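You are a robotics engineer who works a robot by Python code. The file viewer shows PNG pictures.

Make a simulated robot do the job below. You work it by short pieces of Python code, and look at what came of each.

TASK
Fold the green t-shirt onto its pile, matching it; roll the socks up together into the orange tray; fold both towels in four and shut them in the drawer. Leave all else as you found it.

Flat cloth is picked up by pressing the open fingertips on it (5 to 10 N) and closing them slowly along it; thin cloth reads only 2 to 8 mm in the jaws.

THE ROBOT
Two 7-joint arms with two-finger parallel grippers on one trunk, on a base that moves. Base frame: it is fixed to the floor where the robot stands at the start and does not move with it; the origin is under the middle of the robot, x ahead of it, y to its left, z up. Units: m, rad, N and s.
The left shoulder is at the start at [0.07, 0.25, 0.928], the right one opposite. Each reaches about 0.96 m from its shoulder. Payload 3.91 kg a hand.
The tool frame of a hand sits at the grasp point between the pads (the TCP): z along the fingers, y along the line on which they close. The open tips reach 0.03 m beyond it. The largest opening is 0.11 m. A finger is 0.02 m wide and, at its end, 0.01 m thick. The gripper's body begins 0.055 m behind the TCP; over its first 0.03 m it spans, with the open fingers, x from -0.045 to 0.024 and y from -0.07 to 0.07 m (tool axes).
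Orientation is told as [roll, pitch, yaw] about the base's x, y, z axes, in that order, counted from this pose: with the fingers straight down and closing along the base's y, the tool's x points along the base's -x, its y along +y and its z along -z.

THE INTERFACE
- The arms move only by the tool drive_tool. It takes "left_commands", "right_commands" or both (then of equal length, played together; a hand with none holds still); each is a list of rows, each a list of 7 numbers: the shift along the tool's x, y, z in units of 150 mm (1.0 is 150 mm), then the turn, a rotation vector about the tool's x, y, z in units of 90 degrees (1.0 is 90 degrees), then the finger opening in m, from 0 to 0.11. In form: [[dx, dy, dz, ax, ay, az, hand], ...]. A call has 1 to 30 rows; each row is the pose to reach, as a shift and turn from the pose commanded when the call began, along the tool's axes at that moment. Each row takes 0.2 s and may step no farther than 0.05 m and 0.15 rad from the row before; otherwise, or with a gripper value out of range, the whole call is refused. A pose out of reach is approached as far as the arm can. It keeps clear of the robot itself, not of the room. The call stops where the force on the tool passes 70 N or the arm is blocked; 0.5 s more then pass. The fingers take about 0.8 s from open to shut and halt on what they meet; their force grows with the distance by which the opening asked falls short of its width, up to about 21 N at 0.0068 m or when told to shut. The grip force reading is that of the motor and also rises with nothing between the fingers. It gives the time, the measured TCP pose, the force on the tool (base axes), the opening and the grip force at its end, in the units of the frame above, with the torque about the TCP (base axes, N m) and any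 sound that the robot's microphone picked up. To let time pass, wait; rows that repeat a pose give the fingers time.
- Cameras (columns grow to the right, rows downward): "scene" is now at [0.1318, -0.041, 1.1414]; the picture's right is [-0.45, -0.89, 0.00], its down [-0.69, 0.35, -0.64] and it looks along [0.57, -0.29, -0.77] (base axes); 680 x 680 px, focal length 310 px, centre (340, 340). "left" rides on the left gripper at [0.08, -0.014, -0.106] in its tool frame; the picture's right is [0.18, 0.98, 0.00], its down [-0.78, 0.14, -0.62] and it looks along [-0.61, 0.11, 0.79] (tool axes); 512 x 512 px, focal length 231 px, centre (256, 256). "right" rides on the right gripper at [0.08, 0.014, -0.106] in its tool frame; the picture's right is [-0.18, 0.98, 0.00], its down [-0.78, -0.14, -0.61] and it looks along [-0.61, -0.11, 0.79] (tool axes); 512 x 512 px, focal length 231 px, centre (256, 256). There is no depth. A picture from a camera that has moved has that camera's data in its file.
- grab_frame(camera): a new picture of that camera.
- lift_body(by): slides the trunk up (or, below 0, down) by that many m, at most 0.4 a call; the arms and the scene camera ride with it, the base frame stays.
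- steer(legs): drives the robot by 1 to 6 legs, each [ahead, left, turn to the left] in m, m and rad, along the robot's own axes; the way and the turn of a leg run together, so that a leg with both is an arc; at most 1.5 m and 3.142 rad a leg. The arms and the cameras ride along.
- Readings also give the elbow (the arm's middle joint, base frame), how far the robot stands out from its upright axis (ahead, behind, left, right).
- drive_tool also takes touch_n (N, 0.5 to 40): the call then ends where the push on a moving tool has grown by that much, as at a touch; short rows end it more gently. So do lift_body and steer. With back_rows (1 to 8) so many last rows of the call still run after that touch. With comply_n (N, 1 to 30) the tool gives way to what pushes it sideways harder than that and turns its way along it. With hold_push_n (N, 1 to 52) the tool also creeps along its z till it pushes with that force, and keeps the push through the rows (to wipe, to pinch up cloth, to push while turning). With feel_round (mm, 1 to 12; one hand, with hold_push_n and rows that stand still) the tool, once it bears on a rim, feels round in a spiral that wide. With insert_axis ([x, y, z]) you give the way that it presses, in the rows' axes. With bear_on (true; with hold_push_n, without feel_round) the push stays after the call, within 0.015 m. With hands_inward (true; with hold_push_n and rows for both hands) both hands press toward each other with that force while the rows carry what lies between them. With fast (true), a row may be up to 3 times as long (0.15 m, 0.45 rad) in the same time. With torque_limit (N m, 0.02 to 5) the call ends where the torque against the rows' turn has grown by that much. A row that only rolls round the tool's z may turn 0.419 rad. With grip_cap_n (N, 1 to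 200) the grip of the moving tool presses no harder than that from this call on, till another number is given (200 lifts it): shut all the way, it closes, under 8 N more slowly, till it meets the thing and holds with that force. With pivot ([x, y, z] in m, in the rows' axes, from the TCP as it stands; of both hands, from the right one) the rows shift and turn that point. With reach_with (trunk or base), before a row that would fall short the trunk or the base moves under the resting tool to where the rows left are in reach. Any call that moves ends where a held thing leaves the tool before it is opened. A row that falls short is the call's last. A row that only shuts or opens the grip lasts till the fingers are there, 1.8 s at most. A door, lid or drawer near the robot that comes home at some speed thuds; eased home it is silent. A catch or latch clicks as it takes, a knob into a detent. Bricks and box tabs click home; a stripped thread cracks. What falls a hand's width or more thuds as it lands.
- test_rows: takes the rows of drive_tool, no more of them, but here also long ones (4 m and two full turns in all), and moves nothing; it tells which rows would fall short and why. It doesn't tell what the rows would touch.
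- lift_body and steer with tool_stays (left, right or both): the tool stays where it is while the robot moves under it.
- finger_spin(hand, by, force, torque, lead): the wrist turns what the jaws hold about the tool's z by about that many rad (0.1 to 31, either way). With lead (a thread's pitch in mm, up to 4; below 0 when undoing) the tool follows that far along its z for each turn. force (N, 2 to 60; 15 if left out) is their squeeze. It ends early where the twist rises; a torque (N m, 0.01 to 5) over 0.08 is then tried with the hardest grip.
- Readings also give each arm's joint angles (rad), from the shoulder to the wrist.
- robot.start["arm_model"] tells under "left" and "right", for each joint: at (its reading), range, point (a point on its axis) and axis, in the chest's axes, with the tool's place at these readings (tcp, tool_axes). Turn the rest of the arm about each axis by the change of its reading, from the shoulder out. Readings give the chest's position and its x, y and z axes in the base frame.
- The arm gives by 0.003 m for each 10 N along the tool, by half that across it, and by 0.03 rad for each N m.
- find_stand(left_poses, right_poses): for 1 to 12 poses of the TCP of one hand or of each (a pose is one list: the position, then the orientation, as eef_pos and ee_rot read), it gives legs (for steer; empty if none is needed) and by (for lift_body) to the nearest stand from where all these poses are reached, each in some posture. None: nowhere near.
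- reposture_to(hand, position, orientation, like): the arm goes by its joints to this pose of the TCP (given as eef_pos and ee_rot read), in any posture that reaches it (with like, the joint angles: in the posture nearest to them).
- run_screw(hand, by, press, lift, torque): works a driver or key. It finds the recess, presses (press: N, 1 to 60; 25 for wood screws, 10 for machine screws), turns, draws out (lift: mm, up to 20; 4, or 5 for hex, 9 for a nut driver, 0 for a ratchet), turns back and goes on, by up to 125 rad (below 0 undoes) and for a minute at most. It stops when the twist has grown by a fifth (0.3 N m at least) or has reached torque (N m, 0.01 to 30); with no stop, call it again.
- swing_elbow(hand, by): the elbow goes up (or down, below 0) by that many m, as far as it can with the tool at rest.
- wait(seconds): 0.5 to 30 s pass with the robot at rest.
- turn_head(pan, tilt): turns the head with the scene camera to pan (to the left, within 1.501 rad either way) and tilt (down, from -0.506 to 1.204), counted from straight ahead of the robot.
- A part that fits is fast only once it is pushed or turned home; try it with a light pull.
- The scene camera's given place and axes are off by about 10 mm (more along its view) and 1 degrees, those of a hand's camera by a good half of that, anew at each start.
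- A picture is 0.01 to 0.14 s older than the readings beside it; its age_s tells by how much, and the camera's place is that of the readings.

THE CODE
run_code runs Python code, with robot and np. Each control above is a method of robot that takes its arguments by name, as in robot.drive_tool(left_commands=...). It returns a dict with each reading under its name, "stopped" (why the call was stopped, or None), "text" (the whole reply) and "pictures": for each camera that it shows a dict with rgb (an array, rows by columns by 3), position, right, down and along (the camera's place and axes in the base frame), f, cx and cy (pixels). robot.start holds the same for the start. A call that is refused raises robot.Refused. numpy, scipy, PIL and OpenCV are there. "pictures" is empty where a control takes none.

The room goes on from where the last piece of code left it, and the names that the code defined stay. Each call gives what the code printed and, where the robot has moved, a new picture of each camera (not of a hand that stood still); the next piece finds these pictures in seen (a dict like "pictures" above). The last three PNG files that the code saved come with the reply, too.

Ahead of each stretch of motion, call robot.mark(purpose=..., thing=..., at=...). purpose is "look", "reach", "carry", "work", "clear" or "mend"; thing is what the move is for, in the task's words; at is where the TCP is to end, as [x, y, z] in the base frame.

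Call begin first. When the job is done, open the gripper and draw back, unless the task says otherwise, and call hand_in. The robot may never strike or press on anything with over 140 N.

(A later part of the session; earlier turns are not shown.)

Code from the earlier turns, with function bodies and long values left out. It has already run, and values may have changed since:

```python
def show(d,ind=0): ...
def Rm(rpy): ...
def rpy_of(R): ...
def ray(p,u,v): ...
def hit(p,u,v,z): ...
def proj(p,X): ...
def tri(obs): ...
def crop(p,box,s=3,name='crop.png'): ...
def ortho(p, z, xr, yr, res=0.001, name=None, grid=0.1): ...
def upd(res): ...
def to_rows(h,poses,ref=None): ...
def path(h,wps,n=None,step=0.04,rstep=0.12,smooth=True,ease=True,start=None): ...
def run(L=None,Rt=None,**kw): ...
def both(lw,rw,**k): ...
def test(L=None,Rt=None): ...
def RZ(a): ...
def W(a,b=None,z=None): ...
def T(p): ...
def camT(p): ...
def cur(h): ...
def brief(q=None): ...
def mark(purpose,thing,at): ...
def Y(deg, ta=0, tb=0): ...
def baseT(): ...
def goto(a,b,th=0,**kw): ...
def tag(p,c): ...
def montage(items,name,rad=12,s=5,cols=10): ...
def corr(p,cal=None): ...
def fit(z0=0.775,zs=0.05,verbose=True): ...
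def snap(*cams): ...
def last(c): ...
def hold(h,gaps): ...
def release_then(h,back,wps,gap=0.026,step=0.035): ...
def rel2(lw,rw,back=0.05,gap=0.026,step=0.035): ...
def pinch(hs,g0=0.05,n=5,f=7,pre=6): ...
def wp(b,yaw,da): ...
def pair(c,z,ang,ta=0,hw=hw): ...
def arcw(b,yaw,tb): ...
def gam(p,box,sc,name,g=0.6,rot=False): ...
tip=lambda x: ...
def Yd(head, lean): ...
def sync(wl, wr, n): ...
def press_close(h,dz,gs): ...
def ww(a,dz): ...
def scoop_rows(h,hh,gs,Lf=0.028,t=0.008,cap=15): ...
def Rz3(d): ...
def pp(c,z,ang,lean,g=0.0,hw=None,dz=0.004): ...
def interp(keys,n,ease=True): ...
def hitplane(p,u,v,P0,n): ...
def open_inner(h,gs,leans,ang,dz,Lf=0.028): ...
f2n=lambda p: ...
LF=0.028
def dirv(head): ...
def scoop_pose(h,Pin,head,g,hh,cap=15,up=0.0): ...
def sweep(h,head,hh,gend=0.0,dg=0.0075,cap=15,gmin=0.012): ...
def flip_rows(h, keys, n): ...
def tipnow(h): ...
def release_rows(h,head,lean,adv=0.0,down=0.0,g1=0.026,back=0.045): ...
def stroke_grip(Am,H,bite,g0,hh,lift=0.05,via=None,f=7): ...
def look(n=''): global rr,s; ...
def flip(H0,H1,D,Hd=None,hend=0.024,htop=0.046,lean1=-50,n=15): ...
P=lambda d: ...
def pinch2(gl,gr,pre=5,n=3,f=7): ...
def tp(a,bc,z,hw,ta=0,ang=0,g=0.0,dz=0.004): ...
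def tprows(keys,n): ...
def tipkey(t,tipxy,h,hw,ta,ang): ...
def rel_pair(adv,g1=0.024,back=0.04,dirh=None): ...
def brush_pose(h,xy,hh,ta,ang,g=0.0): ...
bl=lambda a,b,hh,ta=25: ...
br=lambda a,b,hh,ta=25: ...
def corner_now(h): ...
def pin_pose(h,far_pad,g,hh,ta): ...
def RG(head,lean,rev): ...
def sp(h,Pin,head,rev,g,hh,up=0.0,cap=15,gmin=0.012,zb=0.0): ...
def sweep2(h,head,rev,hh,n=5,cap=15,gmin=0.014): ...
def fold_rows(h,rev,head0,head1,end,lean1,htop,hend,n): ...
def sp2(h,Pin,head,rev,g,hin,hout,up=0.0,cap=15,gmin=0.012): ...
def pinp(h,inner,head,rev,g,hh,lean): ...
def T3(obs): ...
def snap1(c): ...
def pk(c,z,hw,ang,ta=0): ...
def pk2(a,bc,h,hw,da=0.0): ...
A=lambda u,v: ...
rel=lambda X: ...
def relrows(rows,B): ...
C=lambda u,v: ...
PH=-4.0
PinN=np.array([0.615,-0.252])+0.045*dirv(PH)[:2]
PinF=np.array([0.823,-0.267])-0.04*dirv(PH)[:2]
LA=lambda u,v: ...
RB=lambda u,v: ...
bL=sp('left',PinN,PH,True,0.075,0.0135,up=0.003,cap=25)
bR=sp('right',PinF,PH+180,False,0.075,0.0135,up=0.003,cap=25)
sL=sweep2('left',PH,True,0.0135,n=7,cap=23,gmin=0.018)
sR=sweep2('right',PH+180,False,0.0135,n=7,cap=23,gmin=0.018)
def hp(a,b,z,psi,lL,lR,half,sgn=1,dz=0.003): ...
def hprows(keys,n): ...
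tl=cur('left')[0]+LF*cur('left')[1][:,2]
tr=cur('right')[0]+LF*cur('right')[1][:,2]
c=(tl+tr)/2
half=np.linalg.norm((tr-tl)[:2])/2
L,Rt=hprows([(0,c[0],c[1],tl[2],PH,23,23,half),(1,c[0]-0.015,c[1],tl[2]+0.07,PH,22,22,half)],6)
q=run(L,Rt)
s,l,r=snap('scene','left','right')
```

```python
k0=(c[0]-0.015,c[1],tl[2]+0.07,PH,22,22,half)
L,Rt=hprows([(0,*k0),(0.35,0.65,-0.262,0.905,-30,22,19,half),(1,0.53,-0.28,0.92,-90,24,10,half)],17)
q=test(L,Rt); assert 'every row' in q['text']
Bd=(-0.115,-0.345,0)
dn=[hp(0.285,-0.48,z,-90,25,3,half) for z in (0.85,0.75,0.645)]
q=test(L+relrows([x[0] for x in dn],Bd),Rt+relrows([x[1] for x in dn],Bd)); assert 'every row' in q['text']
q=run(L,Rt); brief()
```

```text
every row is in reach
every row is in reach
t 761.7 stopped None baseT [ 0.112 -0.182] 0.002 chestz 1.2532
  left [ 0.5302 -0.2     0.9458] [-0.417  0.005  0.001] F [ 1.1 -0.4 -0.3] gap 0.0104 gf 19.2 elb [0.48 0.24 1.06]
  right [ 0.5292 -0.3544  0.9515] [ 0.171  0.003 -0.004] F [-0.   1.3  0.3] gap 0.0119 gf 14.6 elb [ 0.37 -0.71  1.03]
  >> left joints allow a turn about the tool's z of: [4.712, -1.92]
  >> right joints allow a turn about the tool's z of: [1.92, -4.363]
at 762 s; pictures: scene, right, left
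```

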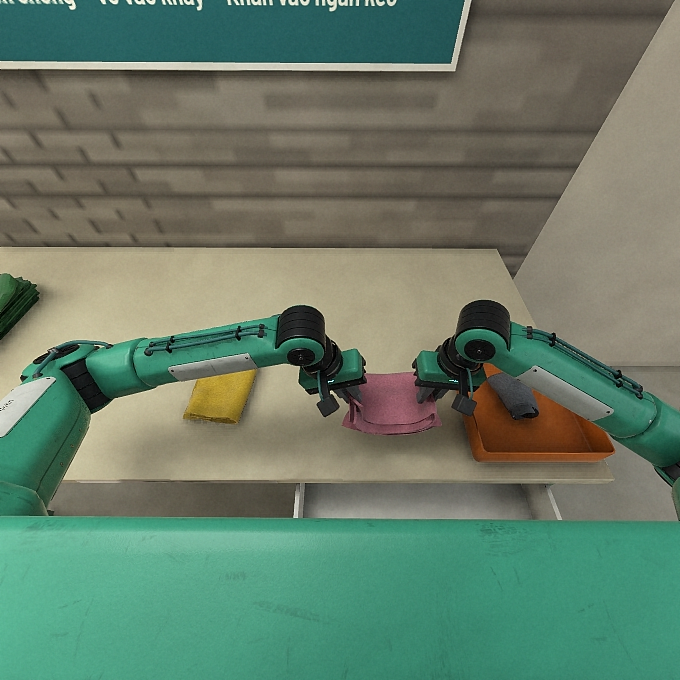

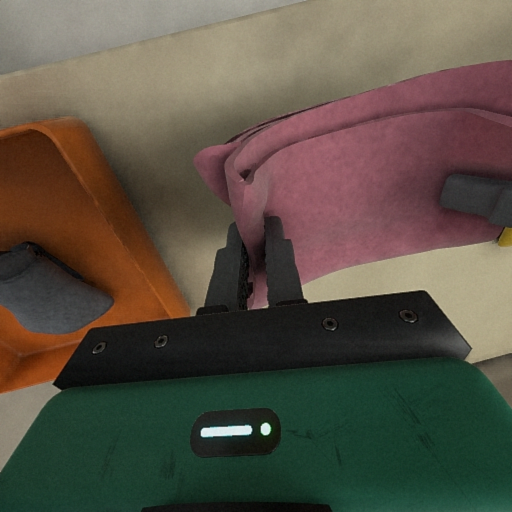

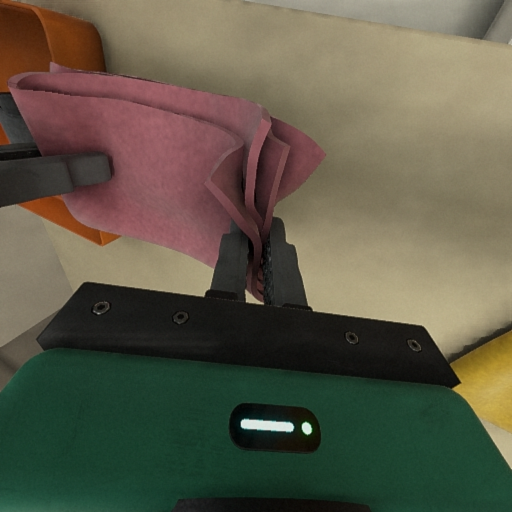

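```python
q=goto(*Bd); brief()
tl=cur('left')[0]+LF*cur('left')[1][:,2]; tr=cur('right')[0]+LF*cur('right')[1][:,2]; c=(tl+tr)/2
psi=np.degrees(np.arctan2((tr-tl)[1],(tr-tl)[0])); print(c,psi,np.linalg.norm((tr-tl)[:2])/2)
half2=0.068
L,Rt=hprows([(0,c[0],c[1],tl[2],psi,24,10,half),(0.35,0.286,-0.47,0.85,-90.5,25,7,half2),(1,0.285,-0.478,0.70,-90.5,25,5,half2)],10)
q=test(L,Rt); assert 'every row' in q['text']
q=run(L,Rt); brief()
s,l,r=snap('scene','left','right')
gam(s,(220,370,560,520),3,'a.png',0.6)
```

```text
t 764.0 stopped None baseT [-0.118 -0.347] 0.0 chestz 1.253
  left [ 0.3004 -0.3632  0.9463] [-0.417  0.006 -0.002] F [ 0.9 -0.4 -0.3] gap 0.0104 gf 18.6 elb [0.26 0.08 1.06]
  right [ 0.2994 -0.5172  0.952 ] [ 0.171  0.002 -0.007] F [0.4 1.1 0.5] gap 0.0119 gf 13.6 elb [ 0.14 -0.87  1.03]
[ 0.2998076  -0.44350438  0.92255413] -90.36707183200133 0.06895746444659752
every row is in reach
t 766.4 stopped None baseT [-0.118 -0.347] 0.002 chestz 1.2528
  left [ 0.2862 -0.3979  0.7251] [-0.436 -0.005 -0.009] F [ 1.  -0.1  0.1] gap 0.0104 gf 19.3 elb [0.2  0.04 0.97]
  right [ 0.2845 -0.5484  0.7302] [ 0.091  0.    -0.006] F [-0.3  1.2  0.4] gap 0.0119 gf 14.1 elb [ 0.07 -0.86  0.99]
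  >> left joints allow a turn about the tool's z of: [5.585, -2.443]
  >> right joints allow a turn about the tool's z of: [2.967, -4.712]
at 767 s; pictures: scene, right, left, a.png
```

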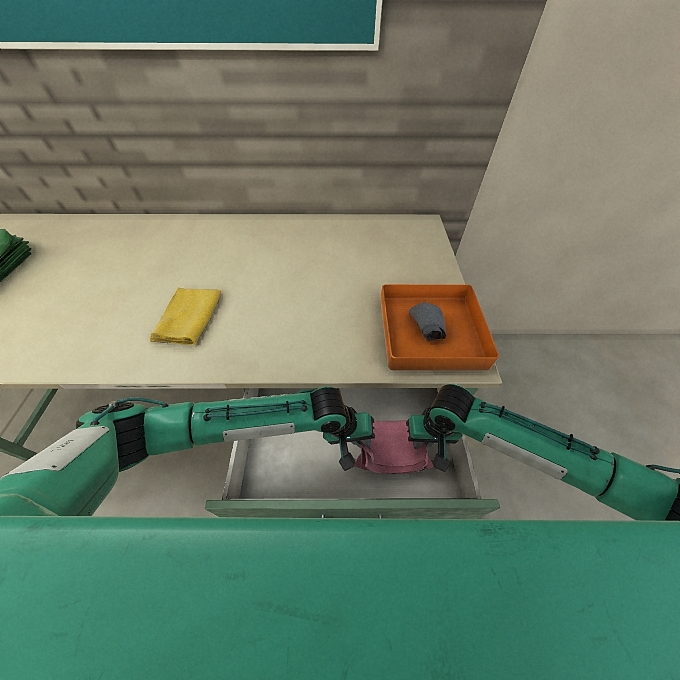

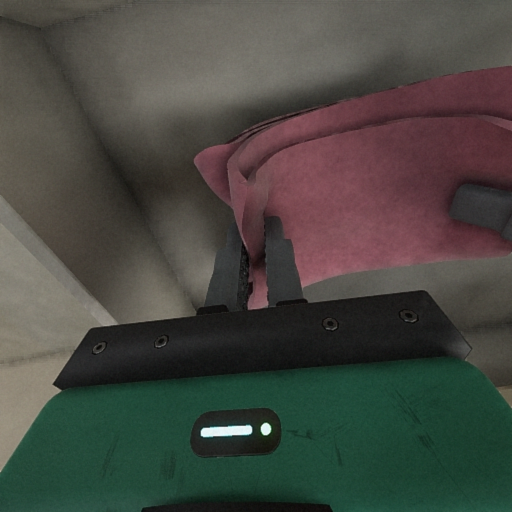

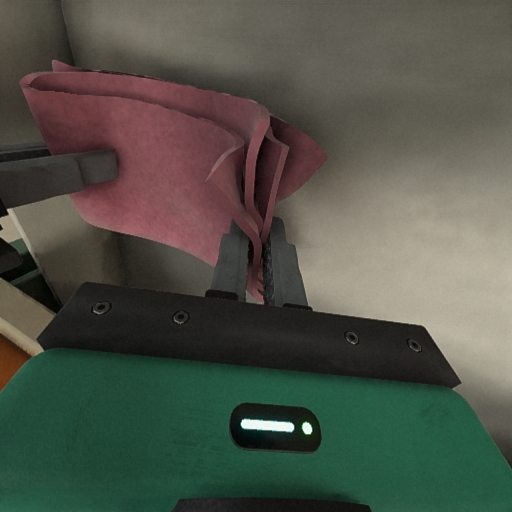

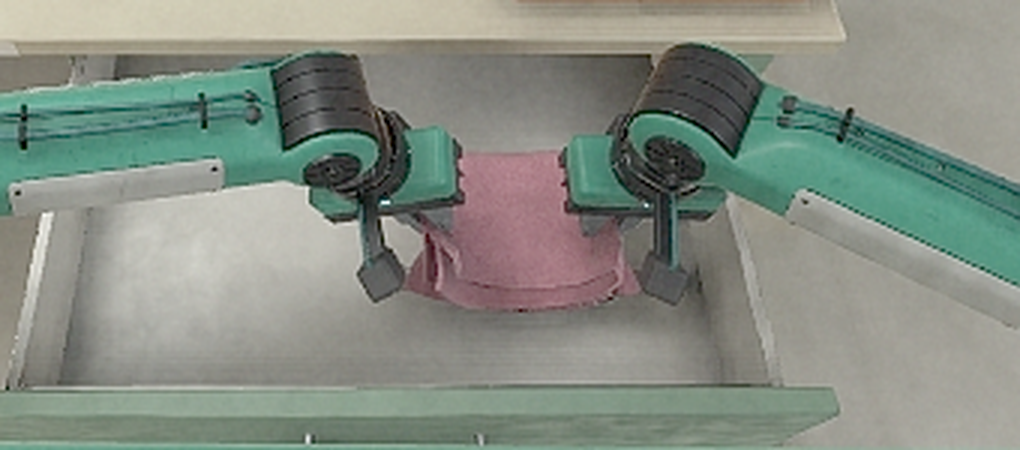

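```python
print('wall top',hit(r,3,198,0.73).round(3),hit(r,113,313,0.73).round(3),'floor',hit(r,42,28,0.632).round(3),hit(r,193,308,0.632).round(3))
print(tri([(r,42,28),(l,76,62)]))
L,Rt=hprows([(0,0.285,-0.478,0.70,-90.5,25,5,half2),(1,0.293,-0.478,0.656,-90.5,25,4,half2)],4)
q=run(L,Rt); brief()
L,Rt=hprows([(0,0.293,-0.478,0.656,-90.5,25,4,half2),(1,0.295,-0.478,0.632,-90.5,25,4,half2)],6)
q=run(L,Rt,touch_n=3); brief()
s,l,r=snap('scene','left','right')
for h in('left','right'):
    p,R,g=cur(h);print(p+LF*R[:,2])
```

```text
wall top [ 0.221 -0.652  0.73 ] [ 0.302 -0.649  0.73 ] floor [ 0.155 -0.649  0.632] [ 0.415 -0.65   0.632]
(array([ 0.19650903, -0.60856185,  0.67944567]), [array([71.1, 72. ]), array([-38.5, -56.2])])
t 767.8 stopped None baseT [-0.118 -0.347] 0.002 chestz 1.2532
  left [ 0.2943 -0.3978  0.6815] [-0.434  0.005 -0.005] F [ 0.8 -0.1  1.1] gap 0.0104 gf 19.1 elb [0.19 0.02 0.96]
  right [ 0.2927 -0.5481  0.6874] [ 0.068  0.003 -0.009] F [-0.4  0.5  1.4] gap 0.0115 gf 13.7 elb [ 0.08 -0.85  0.97]
  >> left joints allow a turn about the tool's z of: [5.411, -2.618]
  >> right joints allow a turn about the tool's z of: [2.967, -4.712]
t 769.0 stopped stopped in row 4 (right hand): the force on the tool changed by as much as was asked; the commanded pose now lies on the row's line, as far along as the tool got baseT [-0.118 -0.347] 0.002 chestz 1.2532
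  left [ 0.2938 -0.3985  0.6759] [-0.443 -0.001 -0.011] F [ 0.6 -0.1  1.1] gap 0.0104 gf 18.9 elb [0.19 0.02 0.95]
  right [ 0.2929 -0.5478  0.6825] [ 0.072 -0.003 -0.009] F [0.1 0.5 2.8] gap 0.0115 gf 13.7 elb [ 0.08 -0.85  0.97]
  >> left joints allow a turn about the tool's z of: [5.411, -2.618]
  >> right joints allow a turn about the tool's z of: [2.967, -4.712]
  >> stopped in row 4 (right hand): the force on the tool changed by as much as was asked; the commanded pose now lies on the row's line, as far along as the tool got
[ 0.29370945 -0.41052401  0.65060286]
[ 0.29304657 -0.54574356  0.65457267]
at 769 s; pictures: scene, right, left
```

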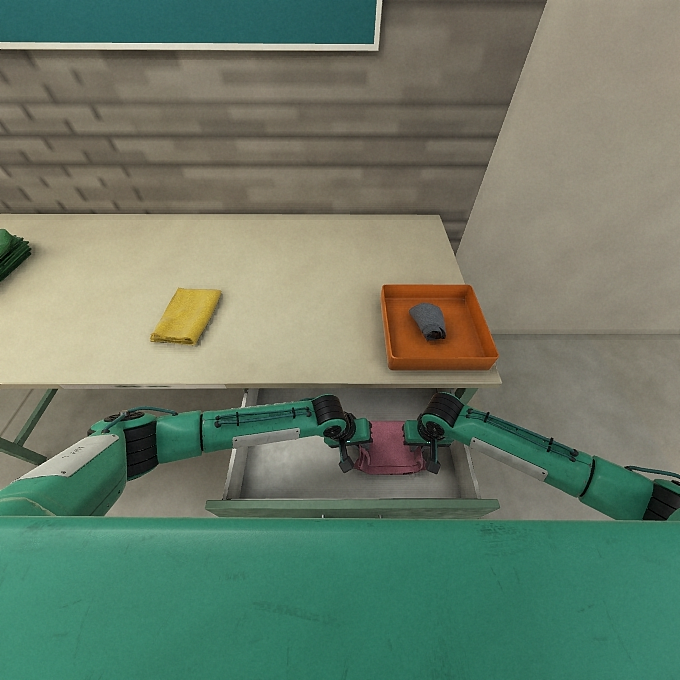

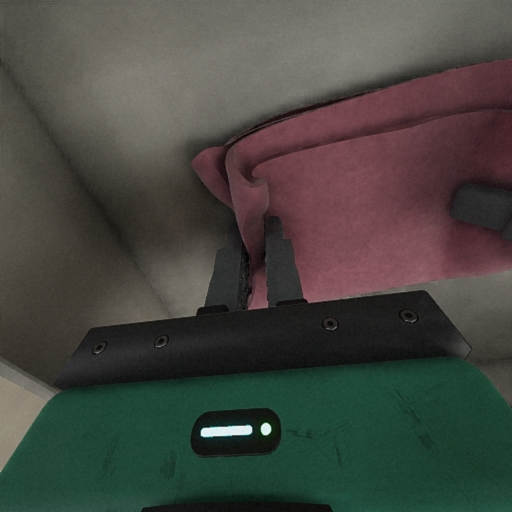

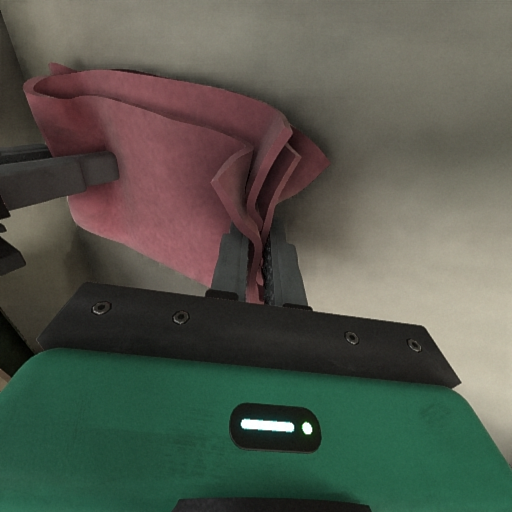

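```python
def unsweep(h,head,rev,gs,leans,ups):
    p,R,g=cur(h); sg=-1 if rev else 1
    inner=p+g/2*sg*R[:,1]+LF*R[:,2]; out=[]
    for gg,th,up in zip(gs,leans,ups):
        Rn=RG(head,th,rev); out.append((inner+[0,0,up]-gg/2*sg*Rn[:,1]-LF*Rn[:,2],Rn,gg))
    return out
gs=(0.02,0.032,0.045,0.056,0.058)
L=unsweep('left',-90.5,True,gs,(20,14,10,8,8),(0,0,0,0,0)); Rt=unsweep('right',89.5,False,gs,(4,4,3,2,2),(0,0,0.001,0.002,0.002))
q=test(L,Rt); assert 'every row' in q['text']
print(L[-1][0],Rt[-1][0])
mark('clear','pink towel',(0.29,-0.4,0.88))
q=run(L,Rt); brief()
s,l,r=snap('scene','left','right')
gam(l,(0,30,400,330),3,'l0.png',0.5);gam(r,(112,30,512,330),3,'r0.png',0.5)
```

```text
every row is in reach
[ 0.29394015 -0.38260836  0.67652333] [ 0.2928355  -0.56996706  0.68395717]
t 771.1 stopped None baseT [-0.118 -0.347] 0.002 chestz 1.2532
  left [ 0.294  -0.3829  0.6764] [-0.138  0.    -0.011] F [ 0.4 -0.7  1.5] gap 0.059 gf 0.1 elb [ 0.21 -0.01  0.96]
  right [ 0.2923 -0.5697  0.6836] [ 0.033 -0.002 -0.009] F [-0.3  1.6  2.3] gap 0.0565 gf 0.7 elb [ 0.07 -0.86  0.98]
  >> left joints allow a turn about the tool's z of: [4.887, -2.443]
  >> right joints allow a turn about the tool's z of: [3.142, -4.712]
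at 771 s; pictures: scene, right, left, l0.png, r0.png
```

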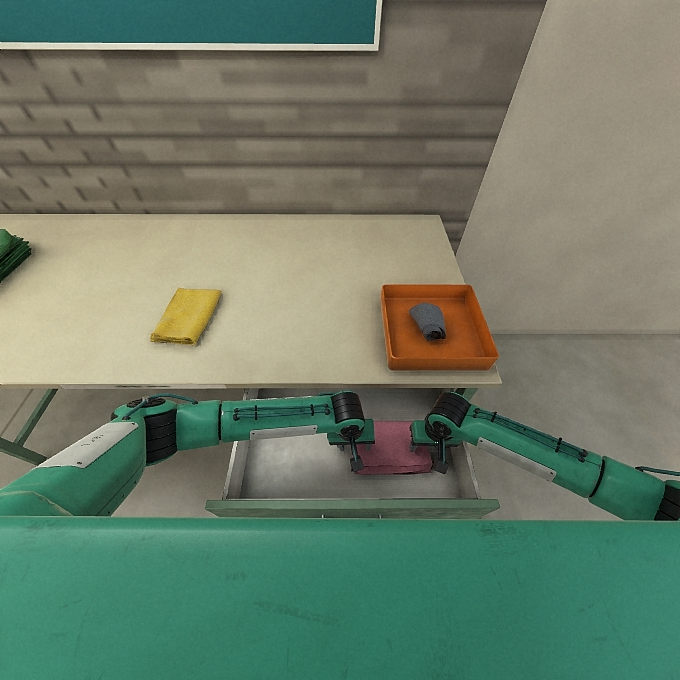

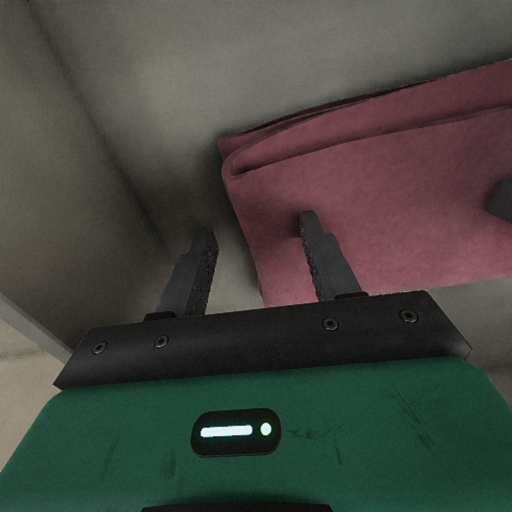

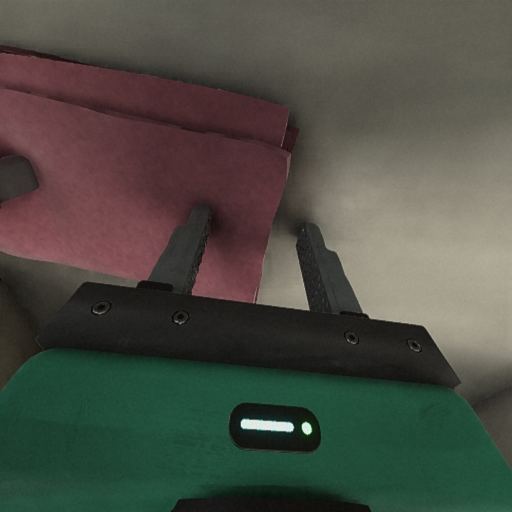

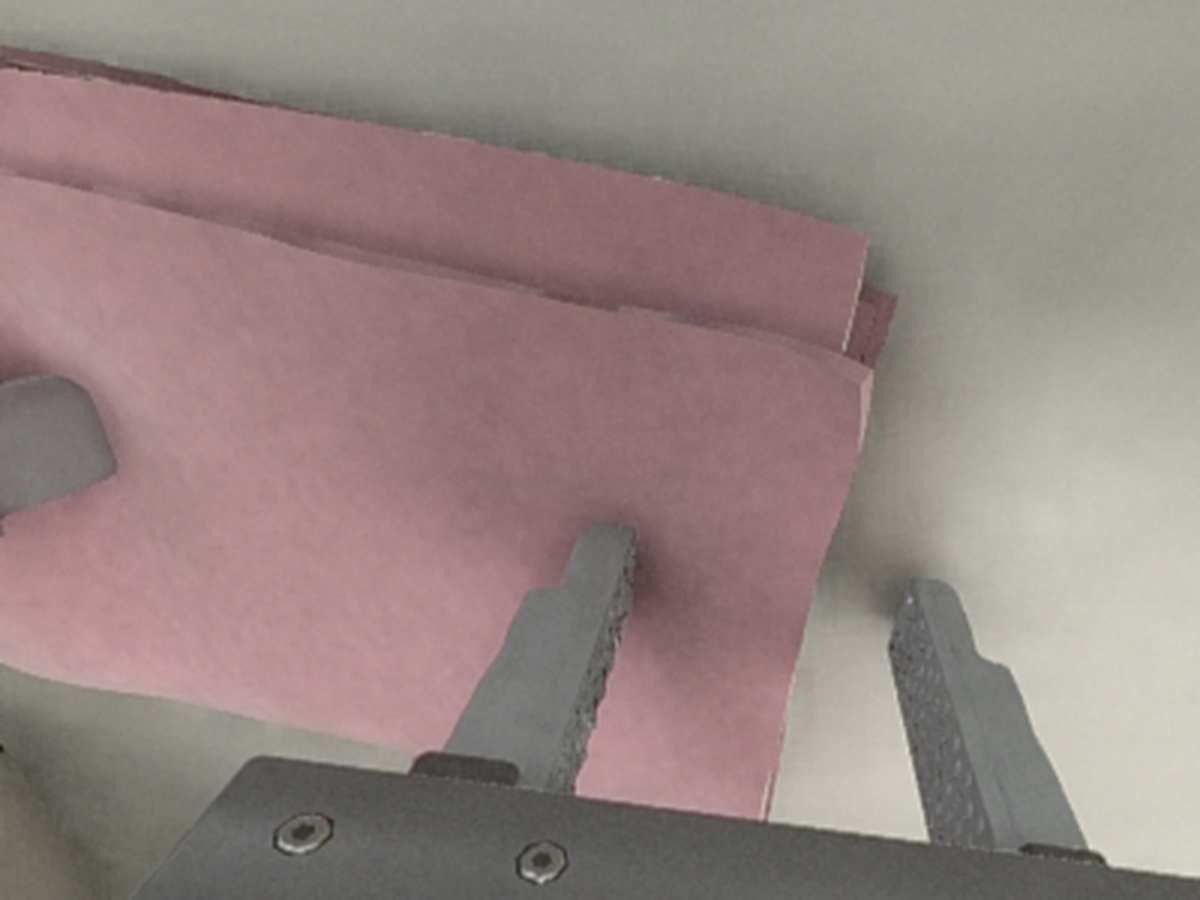

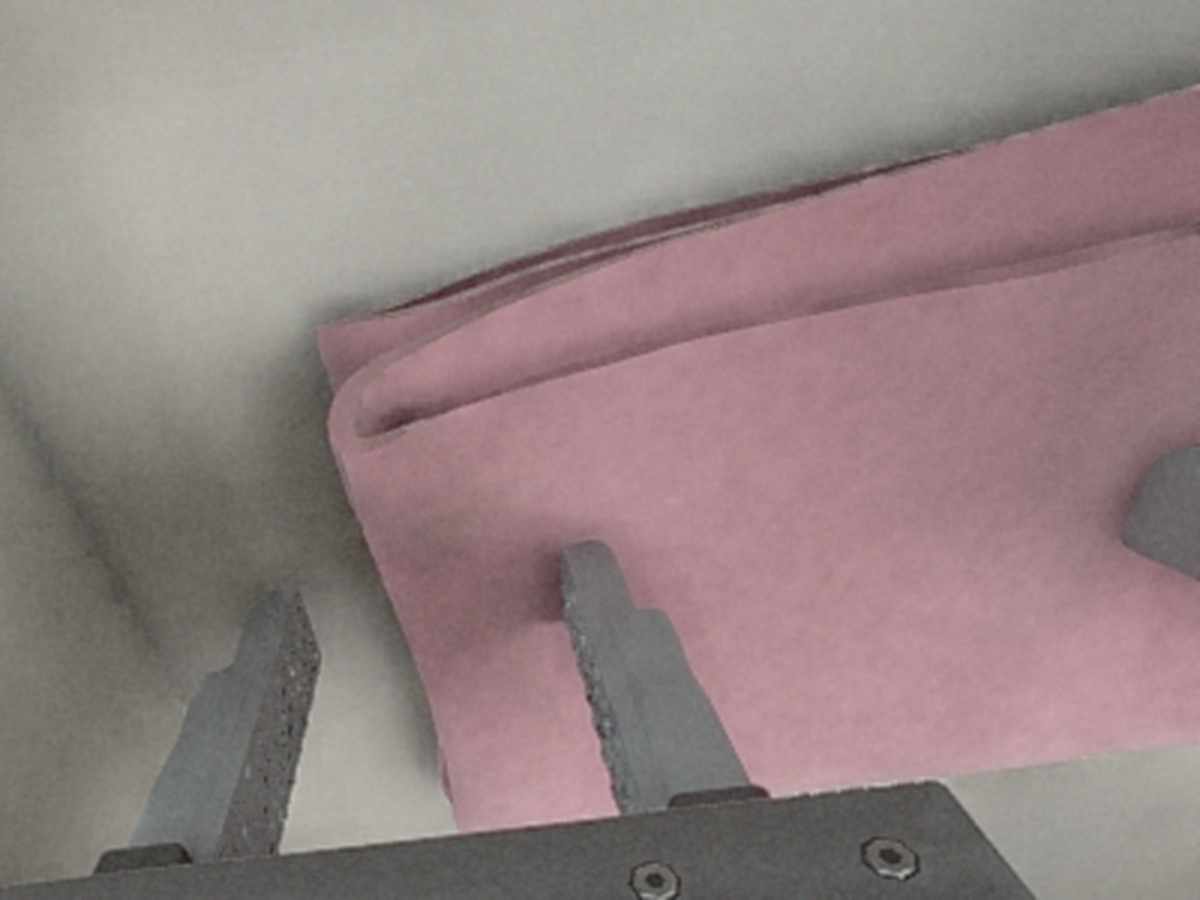

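```python
YH=-5.0
PinN=np.array([0.53,0.122])+0.046*dirv(YH)[:2]; PinF=np.array([0.735,0.104])-0.042*dirv(YH)[:2]
aL=sp('left',PinN,YH,True,0.075,0.0135,up=0.085,cap=25); aR=sp('right',PinF,YH+180,False,0.075,0.0135,up=0.085,cap=25)
cL=sp('left',PinN,YH,True,0.015,0.0135,cap=23); cR=sp('right',PinF,YH+180,False,0.015,0.0135,cap=23)
Bp=(0.065,0.12,0.0)
tL=relrows([aL],Bp)[0]; tR=relrows([aR],Bp)[0]; print(tL[0],tR[0])
pl,Rl,_=cur('left');pr,Rr,_=cur('right')
wl=[(pl+[0,0,0.05],Rl,0.058),(np.array([0.29,-0.36,0.88]),Y(0,0,-8),0.065),(np.array([0.31,-0.32,0.92]),Y(35,3,-5),0.07),tL]
wr=[(pr+[0,0.004,0.05],Rr,0.058),(np.array([0.30,-0.56,0.89]),Y(0,0,3),0.065),(np.array([0.42,-0.51,0.965]),Y(35,-3,5),0.07),tR]
L,Rt=sync(wl,wr,20)
q=test(L+relrows([cL],Bp),Rt+relrows([cR],Bp))
for i in range(0,20,2): print(L[i][0].round(3),Rt[i][0].round(3))
```

```text
[ 0.35111401 -0.34433453  0.91702775] [ 0.55127708 -0.36150802  0.92102775]
every row is in reach
[ 0.294 -0.383  0.697] [ 0.292 -0.568  0.704]
[ 0.293 -0.377  0.764] [ 0.294 -0.564  0.772]
[ 0.291 -0.367  0.832] [ 0.298 -0.562  0.841]
[ 0.292 -0.356  0.882] [ 0.314 -0.554  0.896]
[ 0.3   -0.341  0.899] [ 0.357 -0.536  0.926]
[ 0.307 -0.326  0.914] [ 0.402 -0.517  0.953]
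[ 0.316 -0.324  0.92 ] [ 0.44  -0.487  0.958]
[ 0.327 -0.33   0.919] [ 0.474 -0.448  0.947]
[ 0.338 -0.336  0.918] [ 0.509 -0.41   0.935]
[ 0.348 -0.343  0.917] [ 0.543 -0.371  0.924]
at 771 s; pictures: scene
```

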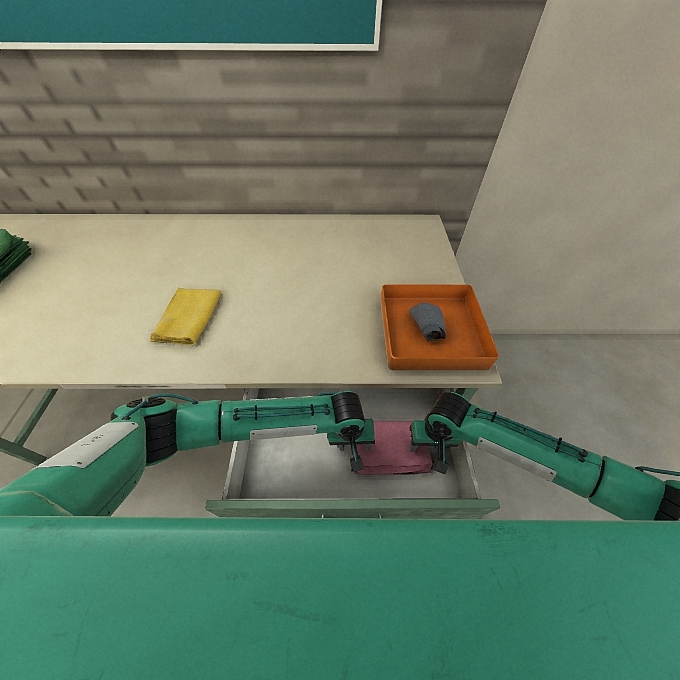

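```python
mark('reach','yellow towel',aL[0])
q=run(L,Rt); brief()
s_in=snap('scene')
ortho(s_in,0.648,(0.12,0.45),(-0.70,-0.05),0.0007,'o.png',0.05)
q=goto(*Bp); brief()
s,l,r=snap('scene','left','right')
```

```text
t 775.8 stopped None baseT [-0.118 -0.347] 0.002 chestz 1.2525
  left [ 0.3515 -0.3434  0.9163] [-0.164  0.002  1.488] F [ 1.2 -0.1  0.1] gap 0.0749 gf 0.1 elb [0.24 0.01 0.99]
  right [ 0.5531 -0.3614  0.9188] [0.166 0.004 1.483] F [-0.1  0.2 -0.2] gap 0.0738 gf 0.0 elb [ 0.32 -0.63  1.1 ]
  >> left joints allow a turn about the tool's z of: [6.283, -0.349]
  >> right joints allow a turn about the tool's z of: [3.84, -2.269]
t 778.8 stopped None baseT [0.07  0.125] 0.003 chestz 1.2525
  left [0.5372 0.1252 0.9165] [-0.164  0.002  1.486] F [ 0.9 -0.1  0. ] gap 0.0749 gf 0.1 elb [0.43 0.47 0.99]
  right [0.7383 0.1072 0.9194] [0.166 0.002 1.483] F [-0.1  0.6  0.1] gap 0.0738 gf 0.0 elb [ 0.51 -0.16  1.1 ]
at 779 s; pictures: scene, right, left, o.png
```

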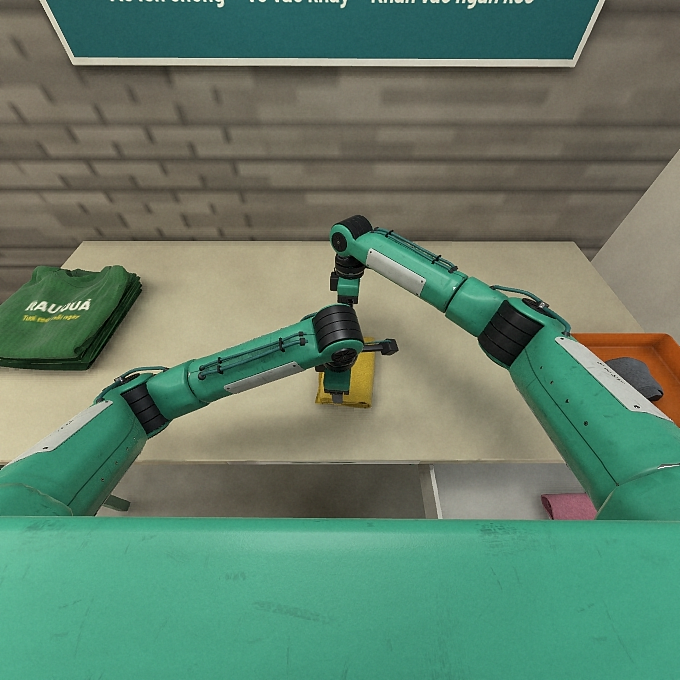

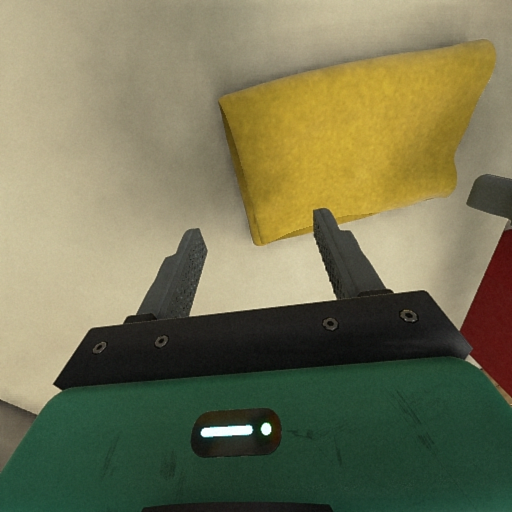

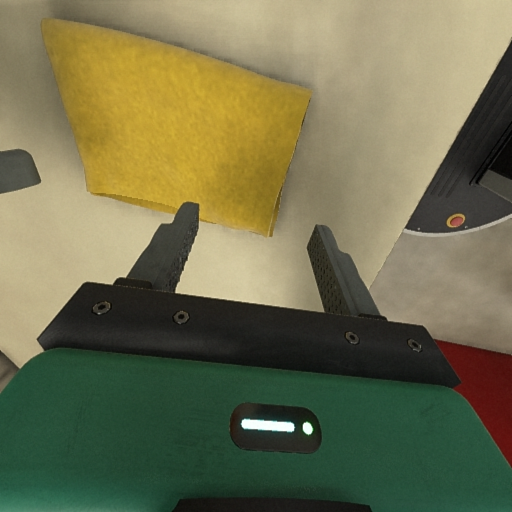

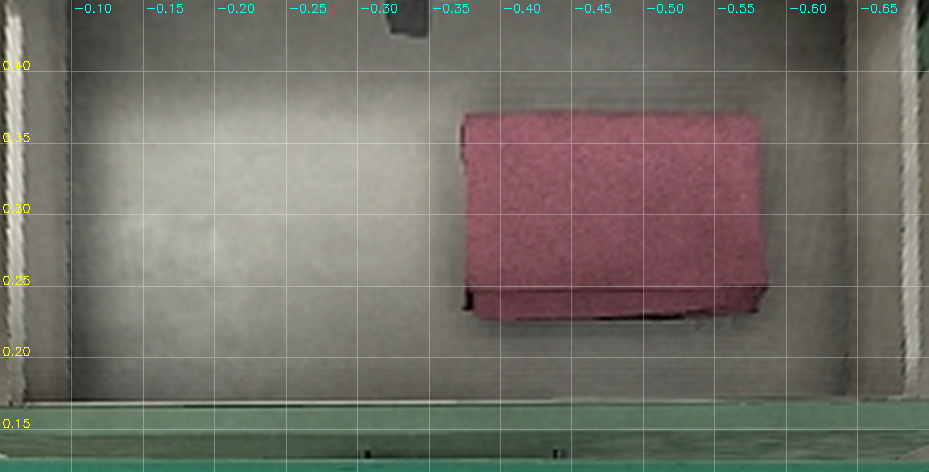

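```python
print('near',hit(l,311,91,0.812).round(3),hit(l,291,160,0.806).round(3),hit(l,287,165,0.815).round(3),hit(l,271,236,0.812).round(3))
print('far',hit(r,219,100,0.815).round(3),hit(r,235,175,0.808).round(3),hit(r,240,172,0.82).round(3),hit(r,256,245,0.815).round(3))
print(PinN,PinF)
gam(l,(220,70,340,250),5,'l0.png',0.7);gam(r,(200,80,350,260),5,'r0.png',0.7)
```

```text
near [0.518 0.05  0.812] [0.524 0.101 0.806] [0.526 0.103 0.815] [0.53  0.179 0.812]
far [0.731 0.033 0.815] [0.737 0.09  0.808] [0.732 0.086 0.82 ] [0.74  0.167 0.815]
[0.57582496 0.11799084] [0.69315982 0.10766054]
at 779 s; pictures: l0.png, r0.png
```

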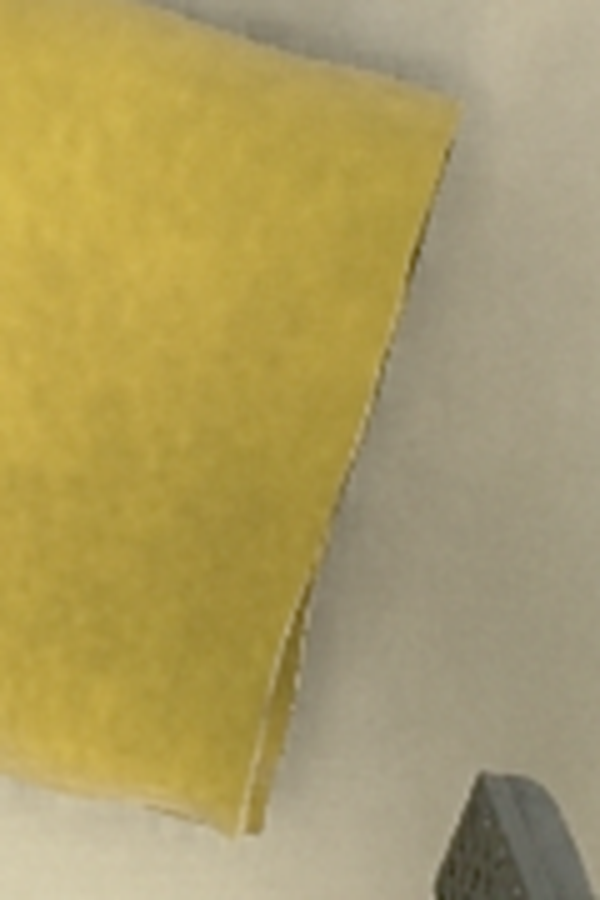

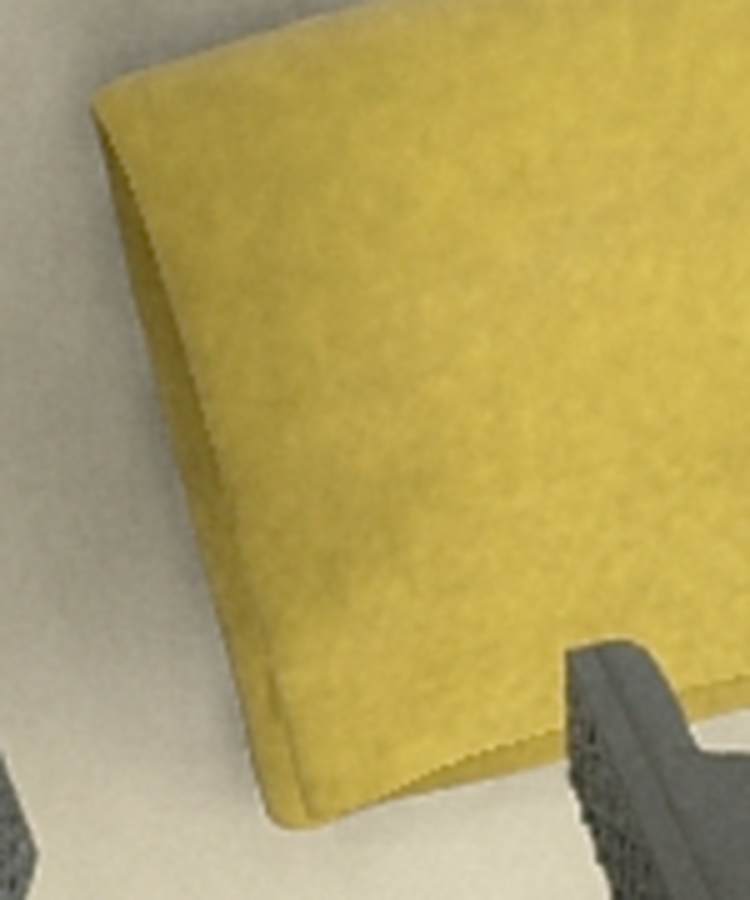

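```python
PinN=np.array([0.5735,0.120]);PinF=np.array([0.695,0.1094])
bL=sp('left',PinN,YH,True,0.075,0.0135,up=0.003,cap=25); bR=sp('right',PinF,YH+180,False,0.075,0.0135,up=0.003,cap=25)
L,Rt=sync([bL],[bR],6)
q=test(L+[cL],Rt+[cR]); assert 'every row' in q['text']
q=run(L,Rt)
q=run(hold('left',[0.075]*4),hold('right',[0.075]*4),hold_push_n=6); brief()
sL=sweep2('left',YH,True,0.0135,n=7,cap=23,gmin=0.018); sR=sweep2('right',YH+180,False,0.0135,n=7,cap=23,gmin=0.018)
q=test(sL,sR); assert 'every row' in q['text']
q=run(sL,sR,hold_push_n=6); brief()
l,r=snap('left','right')
gam(l,(0,30,400,330),3,'l0.png',0.6);gam(r,(112,30,512,330),3,'r0.png',0.6)
```

```text
every row is in reach
t 781.5 stopped None baseT [0.07  0.125] 0.003 chestz 1.2527
  left [0.5326 0.1246 0.8336] [-0.164  0.002  1.485] F [-0.2  0.5  7.3] gap 0.0749 gf 0.2 elb [0.4  0.48 0.97]
  right [0.7361 0.1066 0.8367] [0.166 0.002 1.483] F [-0.1 -0.7  4.3] gap 0.0734 gf 0.1 elb [ 0.49 -0.15  1.07]
  >> left joints allow a turn about the tool's z of: [6.283, -0.873]
  >> right joints allow a turn about the tool's z of: [3.84, -2.269]
every row is in reach
t 784.5 stopped None baseT [0.07  0.125] 0.003 chestz 1.2525
  left [0.5548 0.1221 0.8319] [-0.4   -0.004  1.48 ] F [-0.3  0.6  5.5] gap 0.0112 gf 20.5 elb [0.4  0.49 0.97]
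  right [0.715  0.1086 0.8377] [0.402 0.    1.481] F [0.2 0.7 7. ] gap 0.0101 gf 20.0 elb [ 0.49 -0.12  1.07]
  >> left joints allow a turn about the tool's z of: [6.283, -1.047]
  >> right joints allow a turn about the tool's z of: [3.84, -2.094]
at 785 s; pictures: scene, right, left, l0.png, r0.png
```

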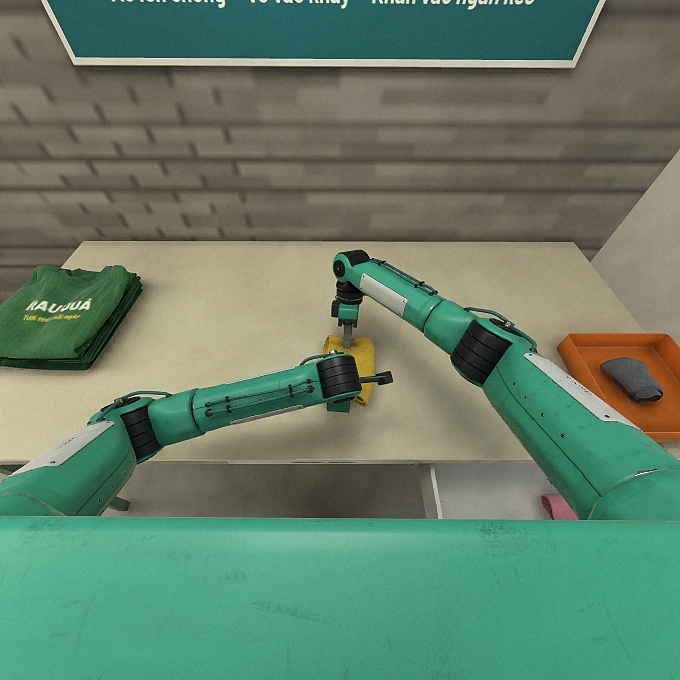

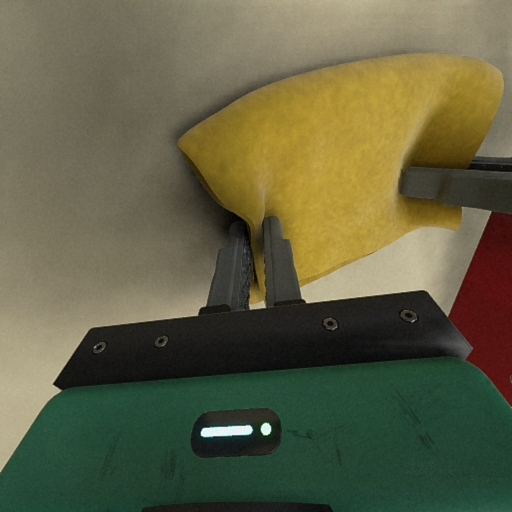

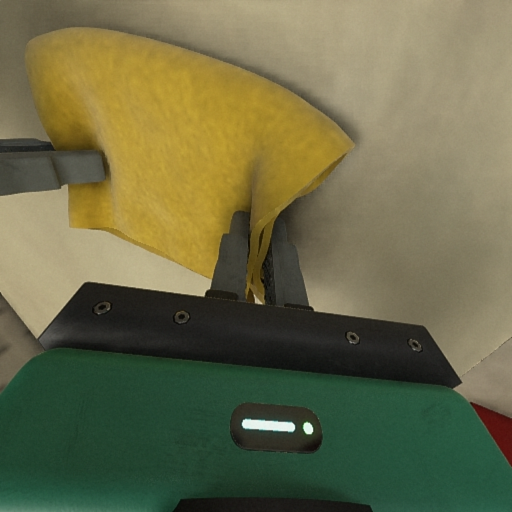

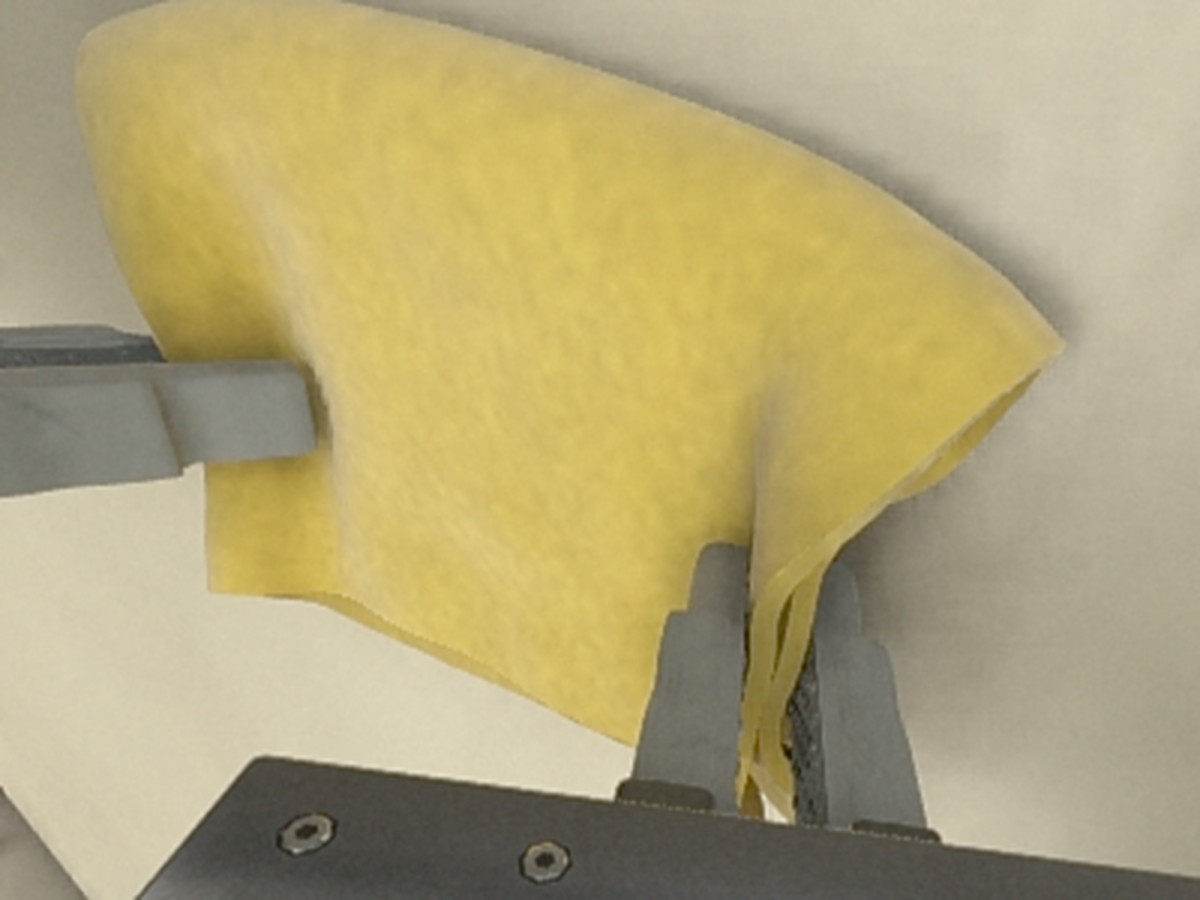

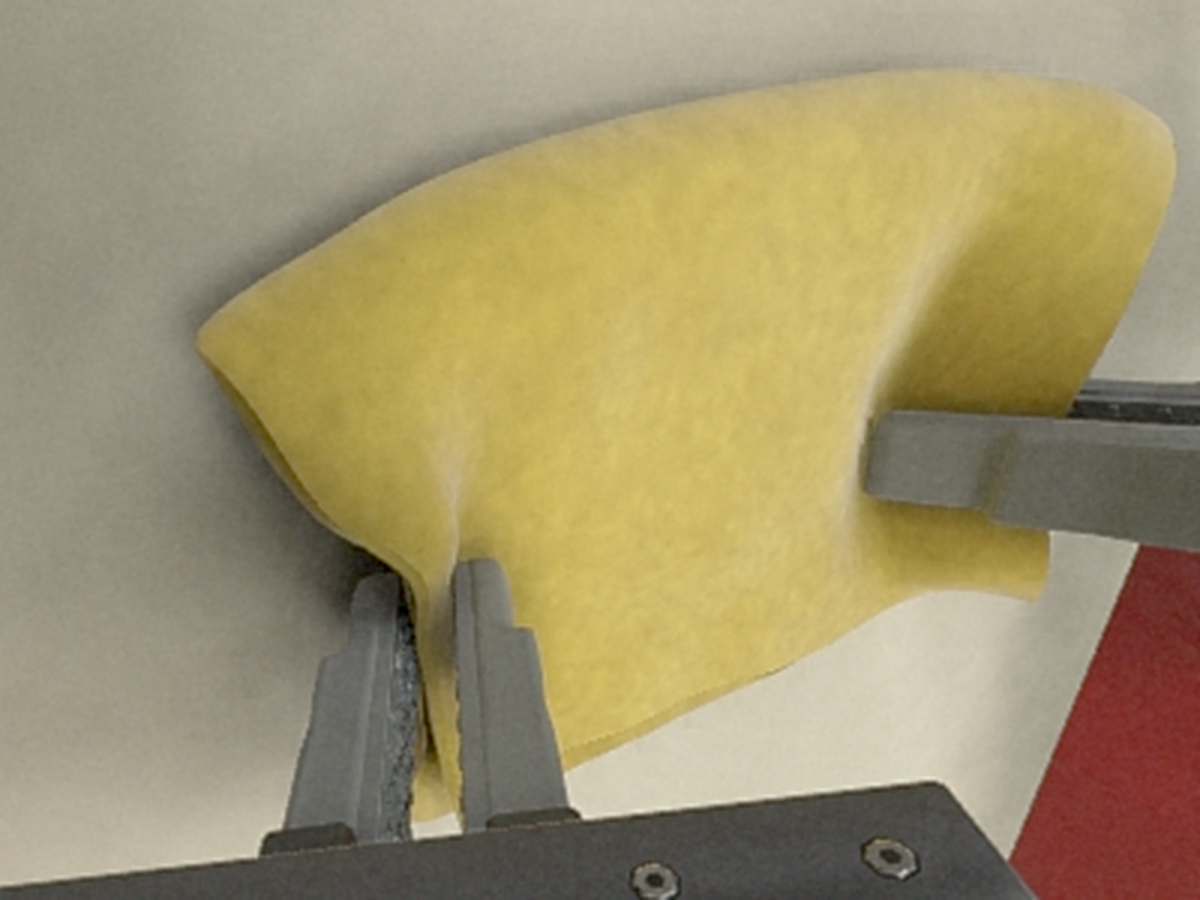

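```python
tl=cur('left')[0]+LF*cur('left')[1][:,2]; tr=cur('right')[0]+LF*cur('right')[1][:,2]; c=(tl+tr)/2; half=np.linalg.norm((tr-tl)[:2])/2
print(tl,tr,half)
L,Rt=hprows([(0,c[0],c[1],tl[2],YH,23,23,half),(1,c[0]-0.01,c[1],tl[2]+0.07,YH-3,22,22,half-0.001)],6)
q=test(L,Rt); assert 'every row' in q['text']
mark('carry','yellow towel',(0.29,-0.19,0.68))
q=run(L,Rt); brief()
s,l,r=snap('scene','left','right')
gam(l,(0,10,400,330),3,'l0.png',0.6);gam(r,(112,10,512,330),3,'r0.png',0.6);gam(s,(280,280,420,440),6,'s.png',0.6)
```

```text
[0.5656542  0.12122949 0.8061105 ] [0.70407332 0.10957488 0.81193215] 0.06945445119125662
every row is in reach
t 786.8 stopped None baseT [0.07  0.125] 0.003 chestz 1.253
  left [0.5473 0.1262 0.9004] [-0.38  -0.002  1.436] F [ 1.1 -0.1 -0.3] gap 0.0108 gf 21.1 elb [0.4  0.48 0.97]
  right [0.7029 0.1046 0.9024] [ 0.386 -0.002  1.434] F [ 0.2  1.  -0.3] gap 0.009 gf 17.9 elb [ 0.5  -0.16  1.08]
  >> left joints allow a turn about the tool's z of: [6.283, -1.047]
  >> right joints allow a turn about the tool's z of: [3.665, -2.269]
at 787 s; pictures: scene, right, left, l0.png, r0.png, s.png
```

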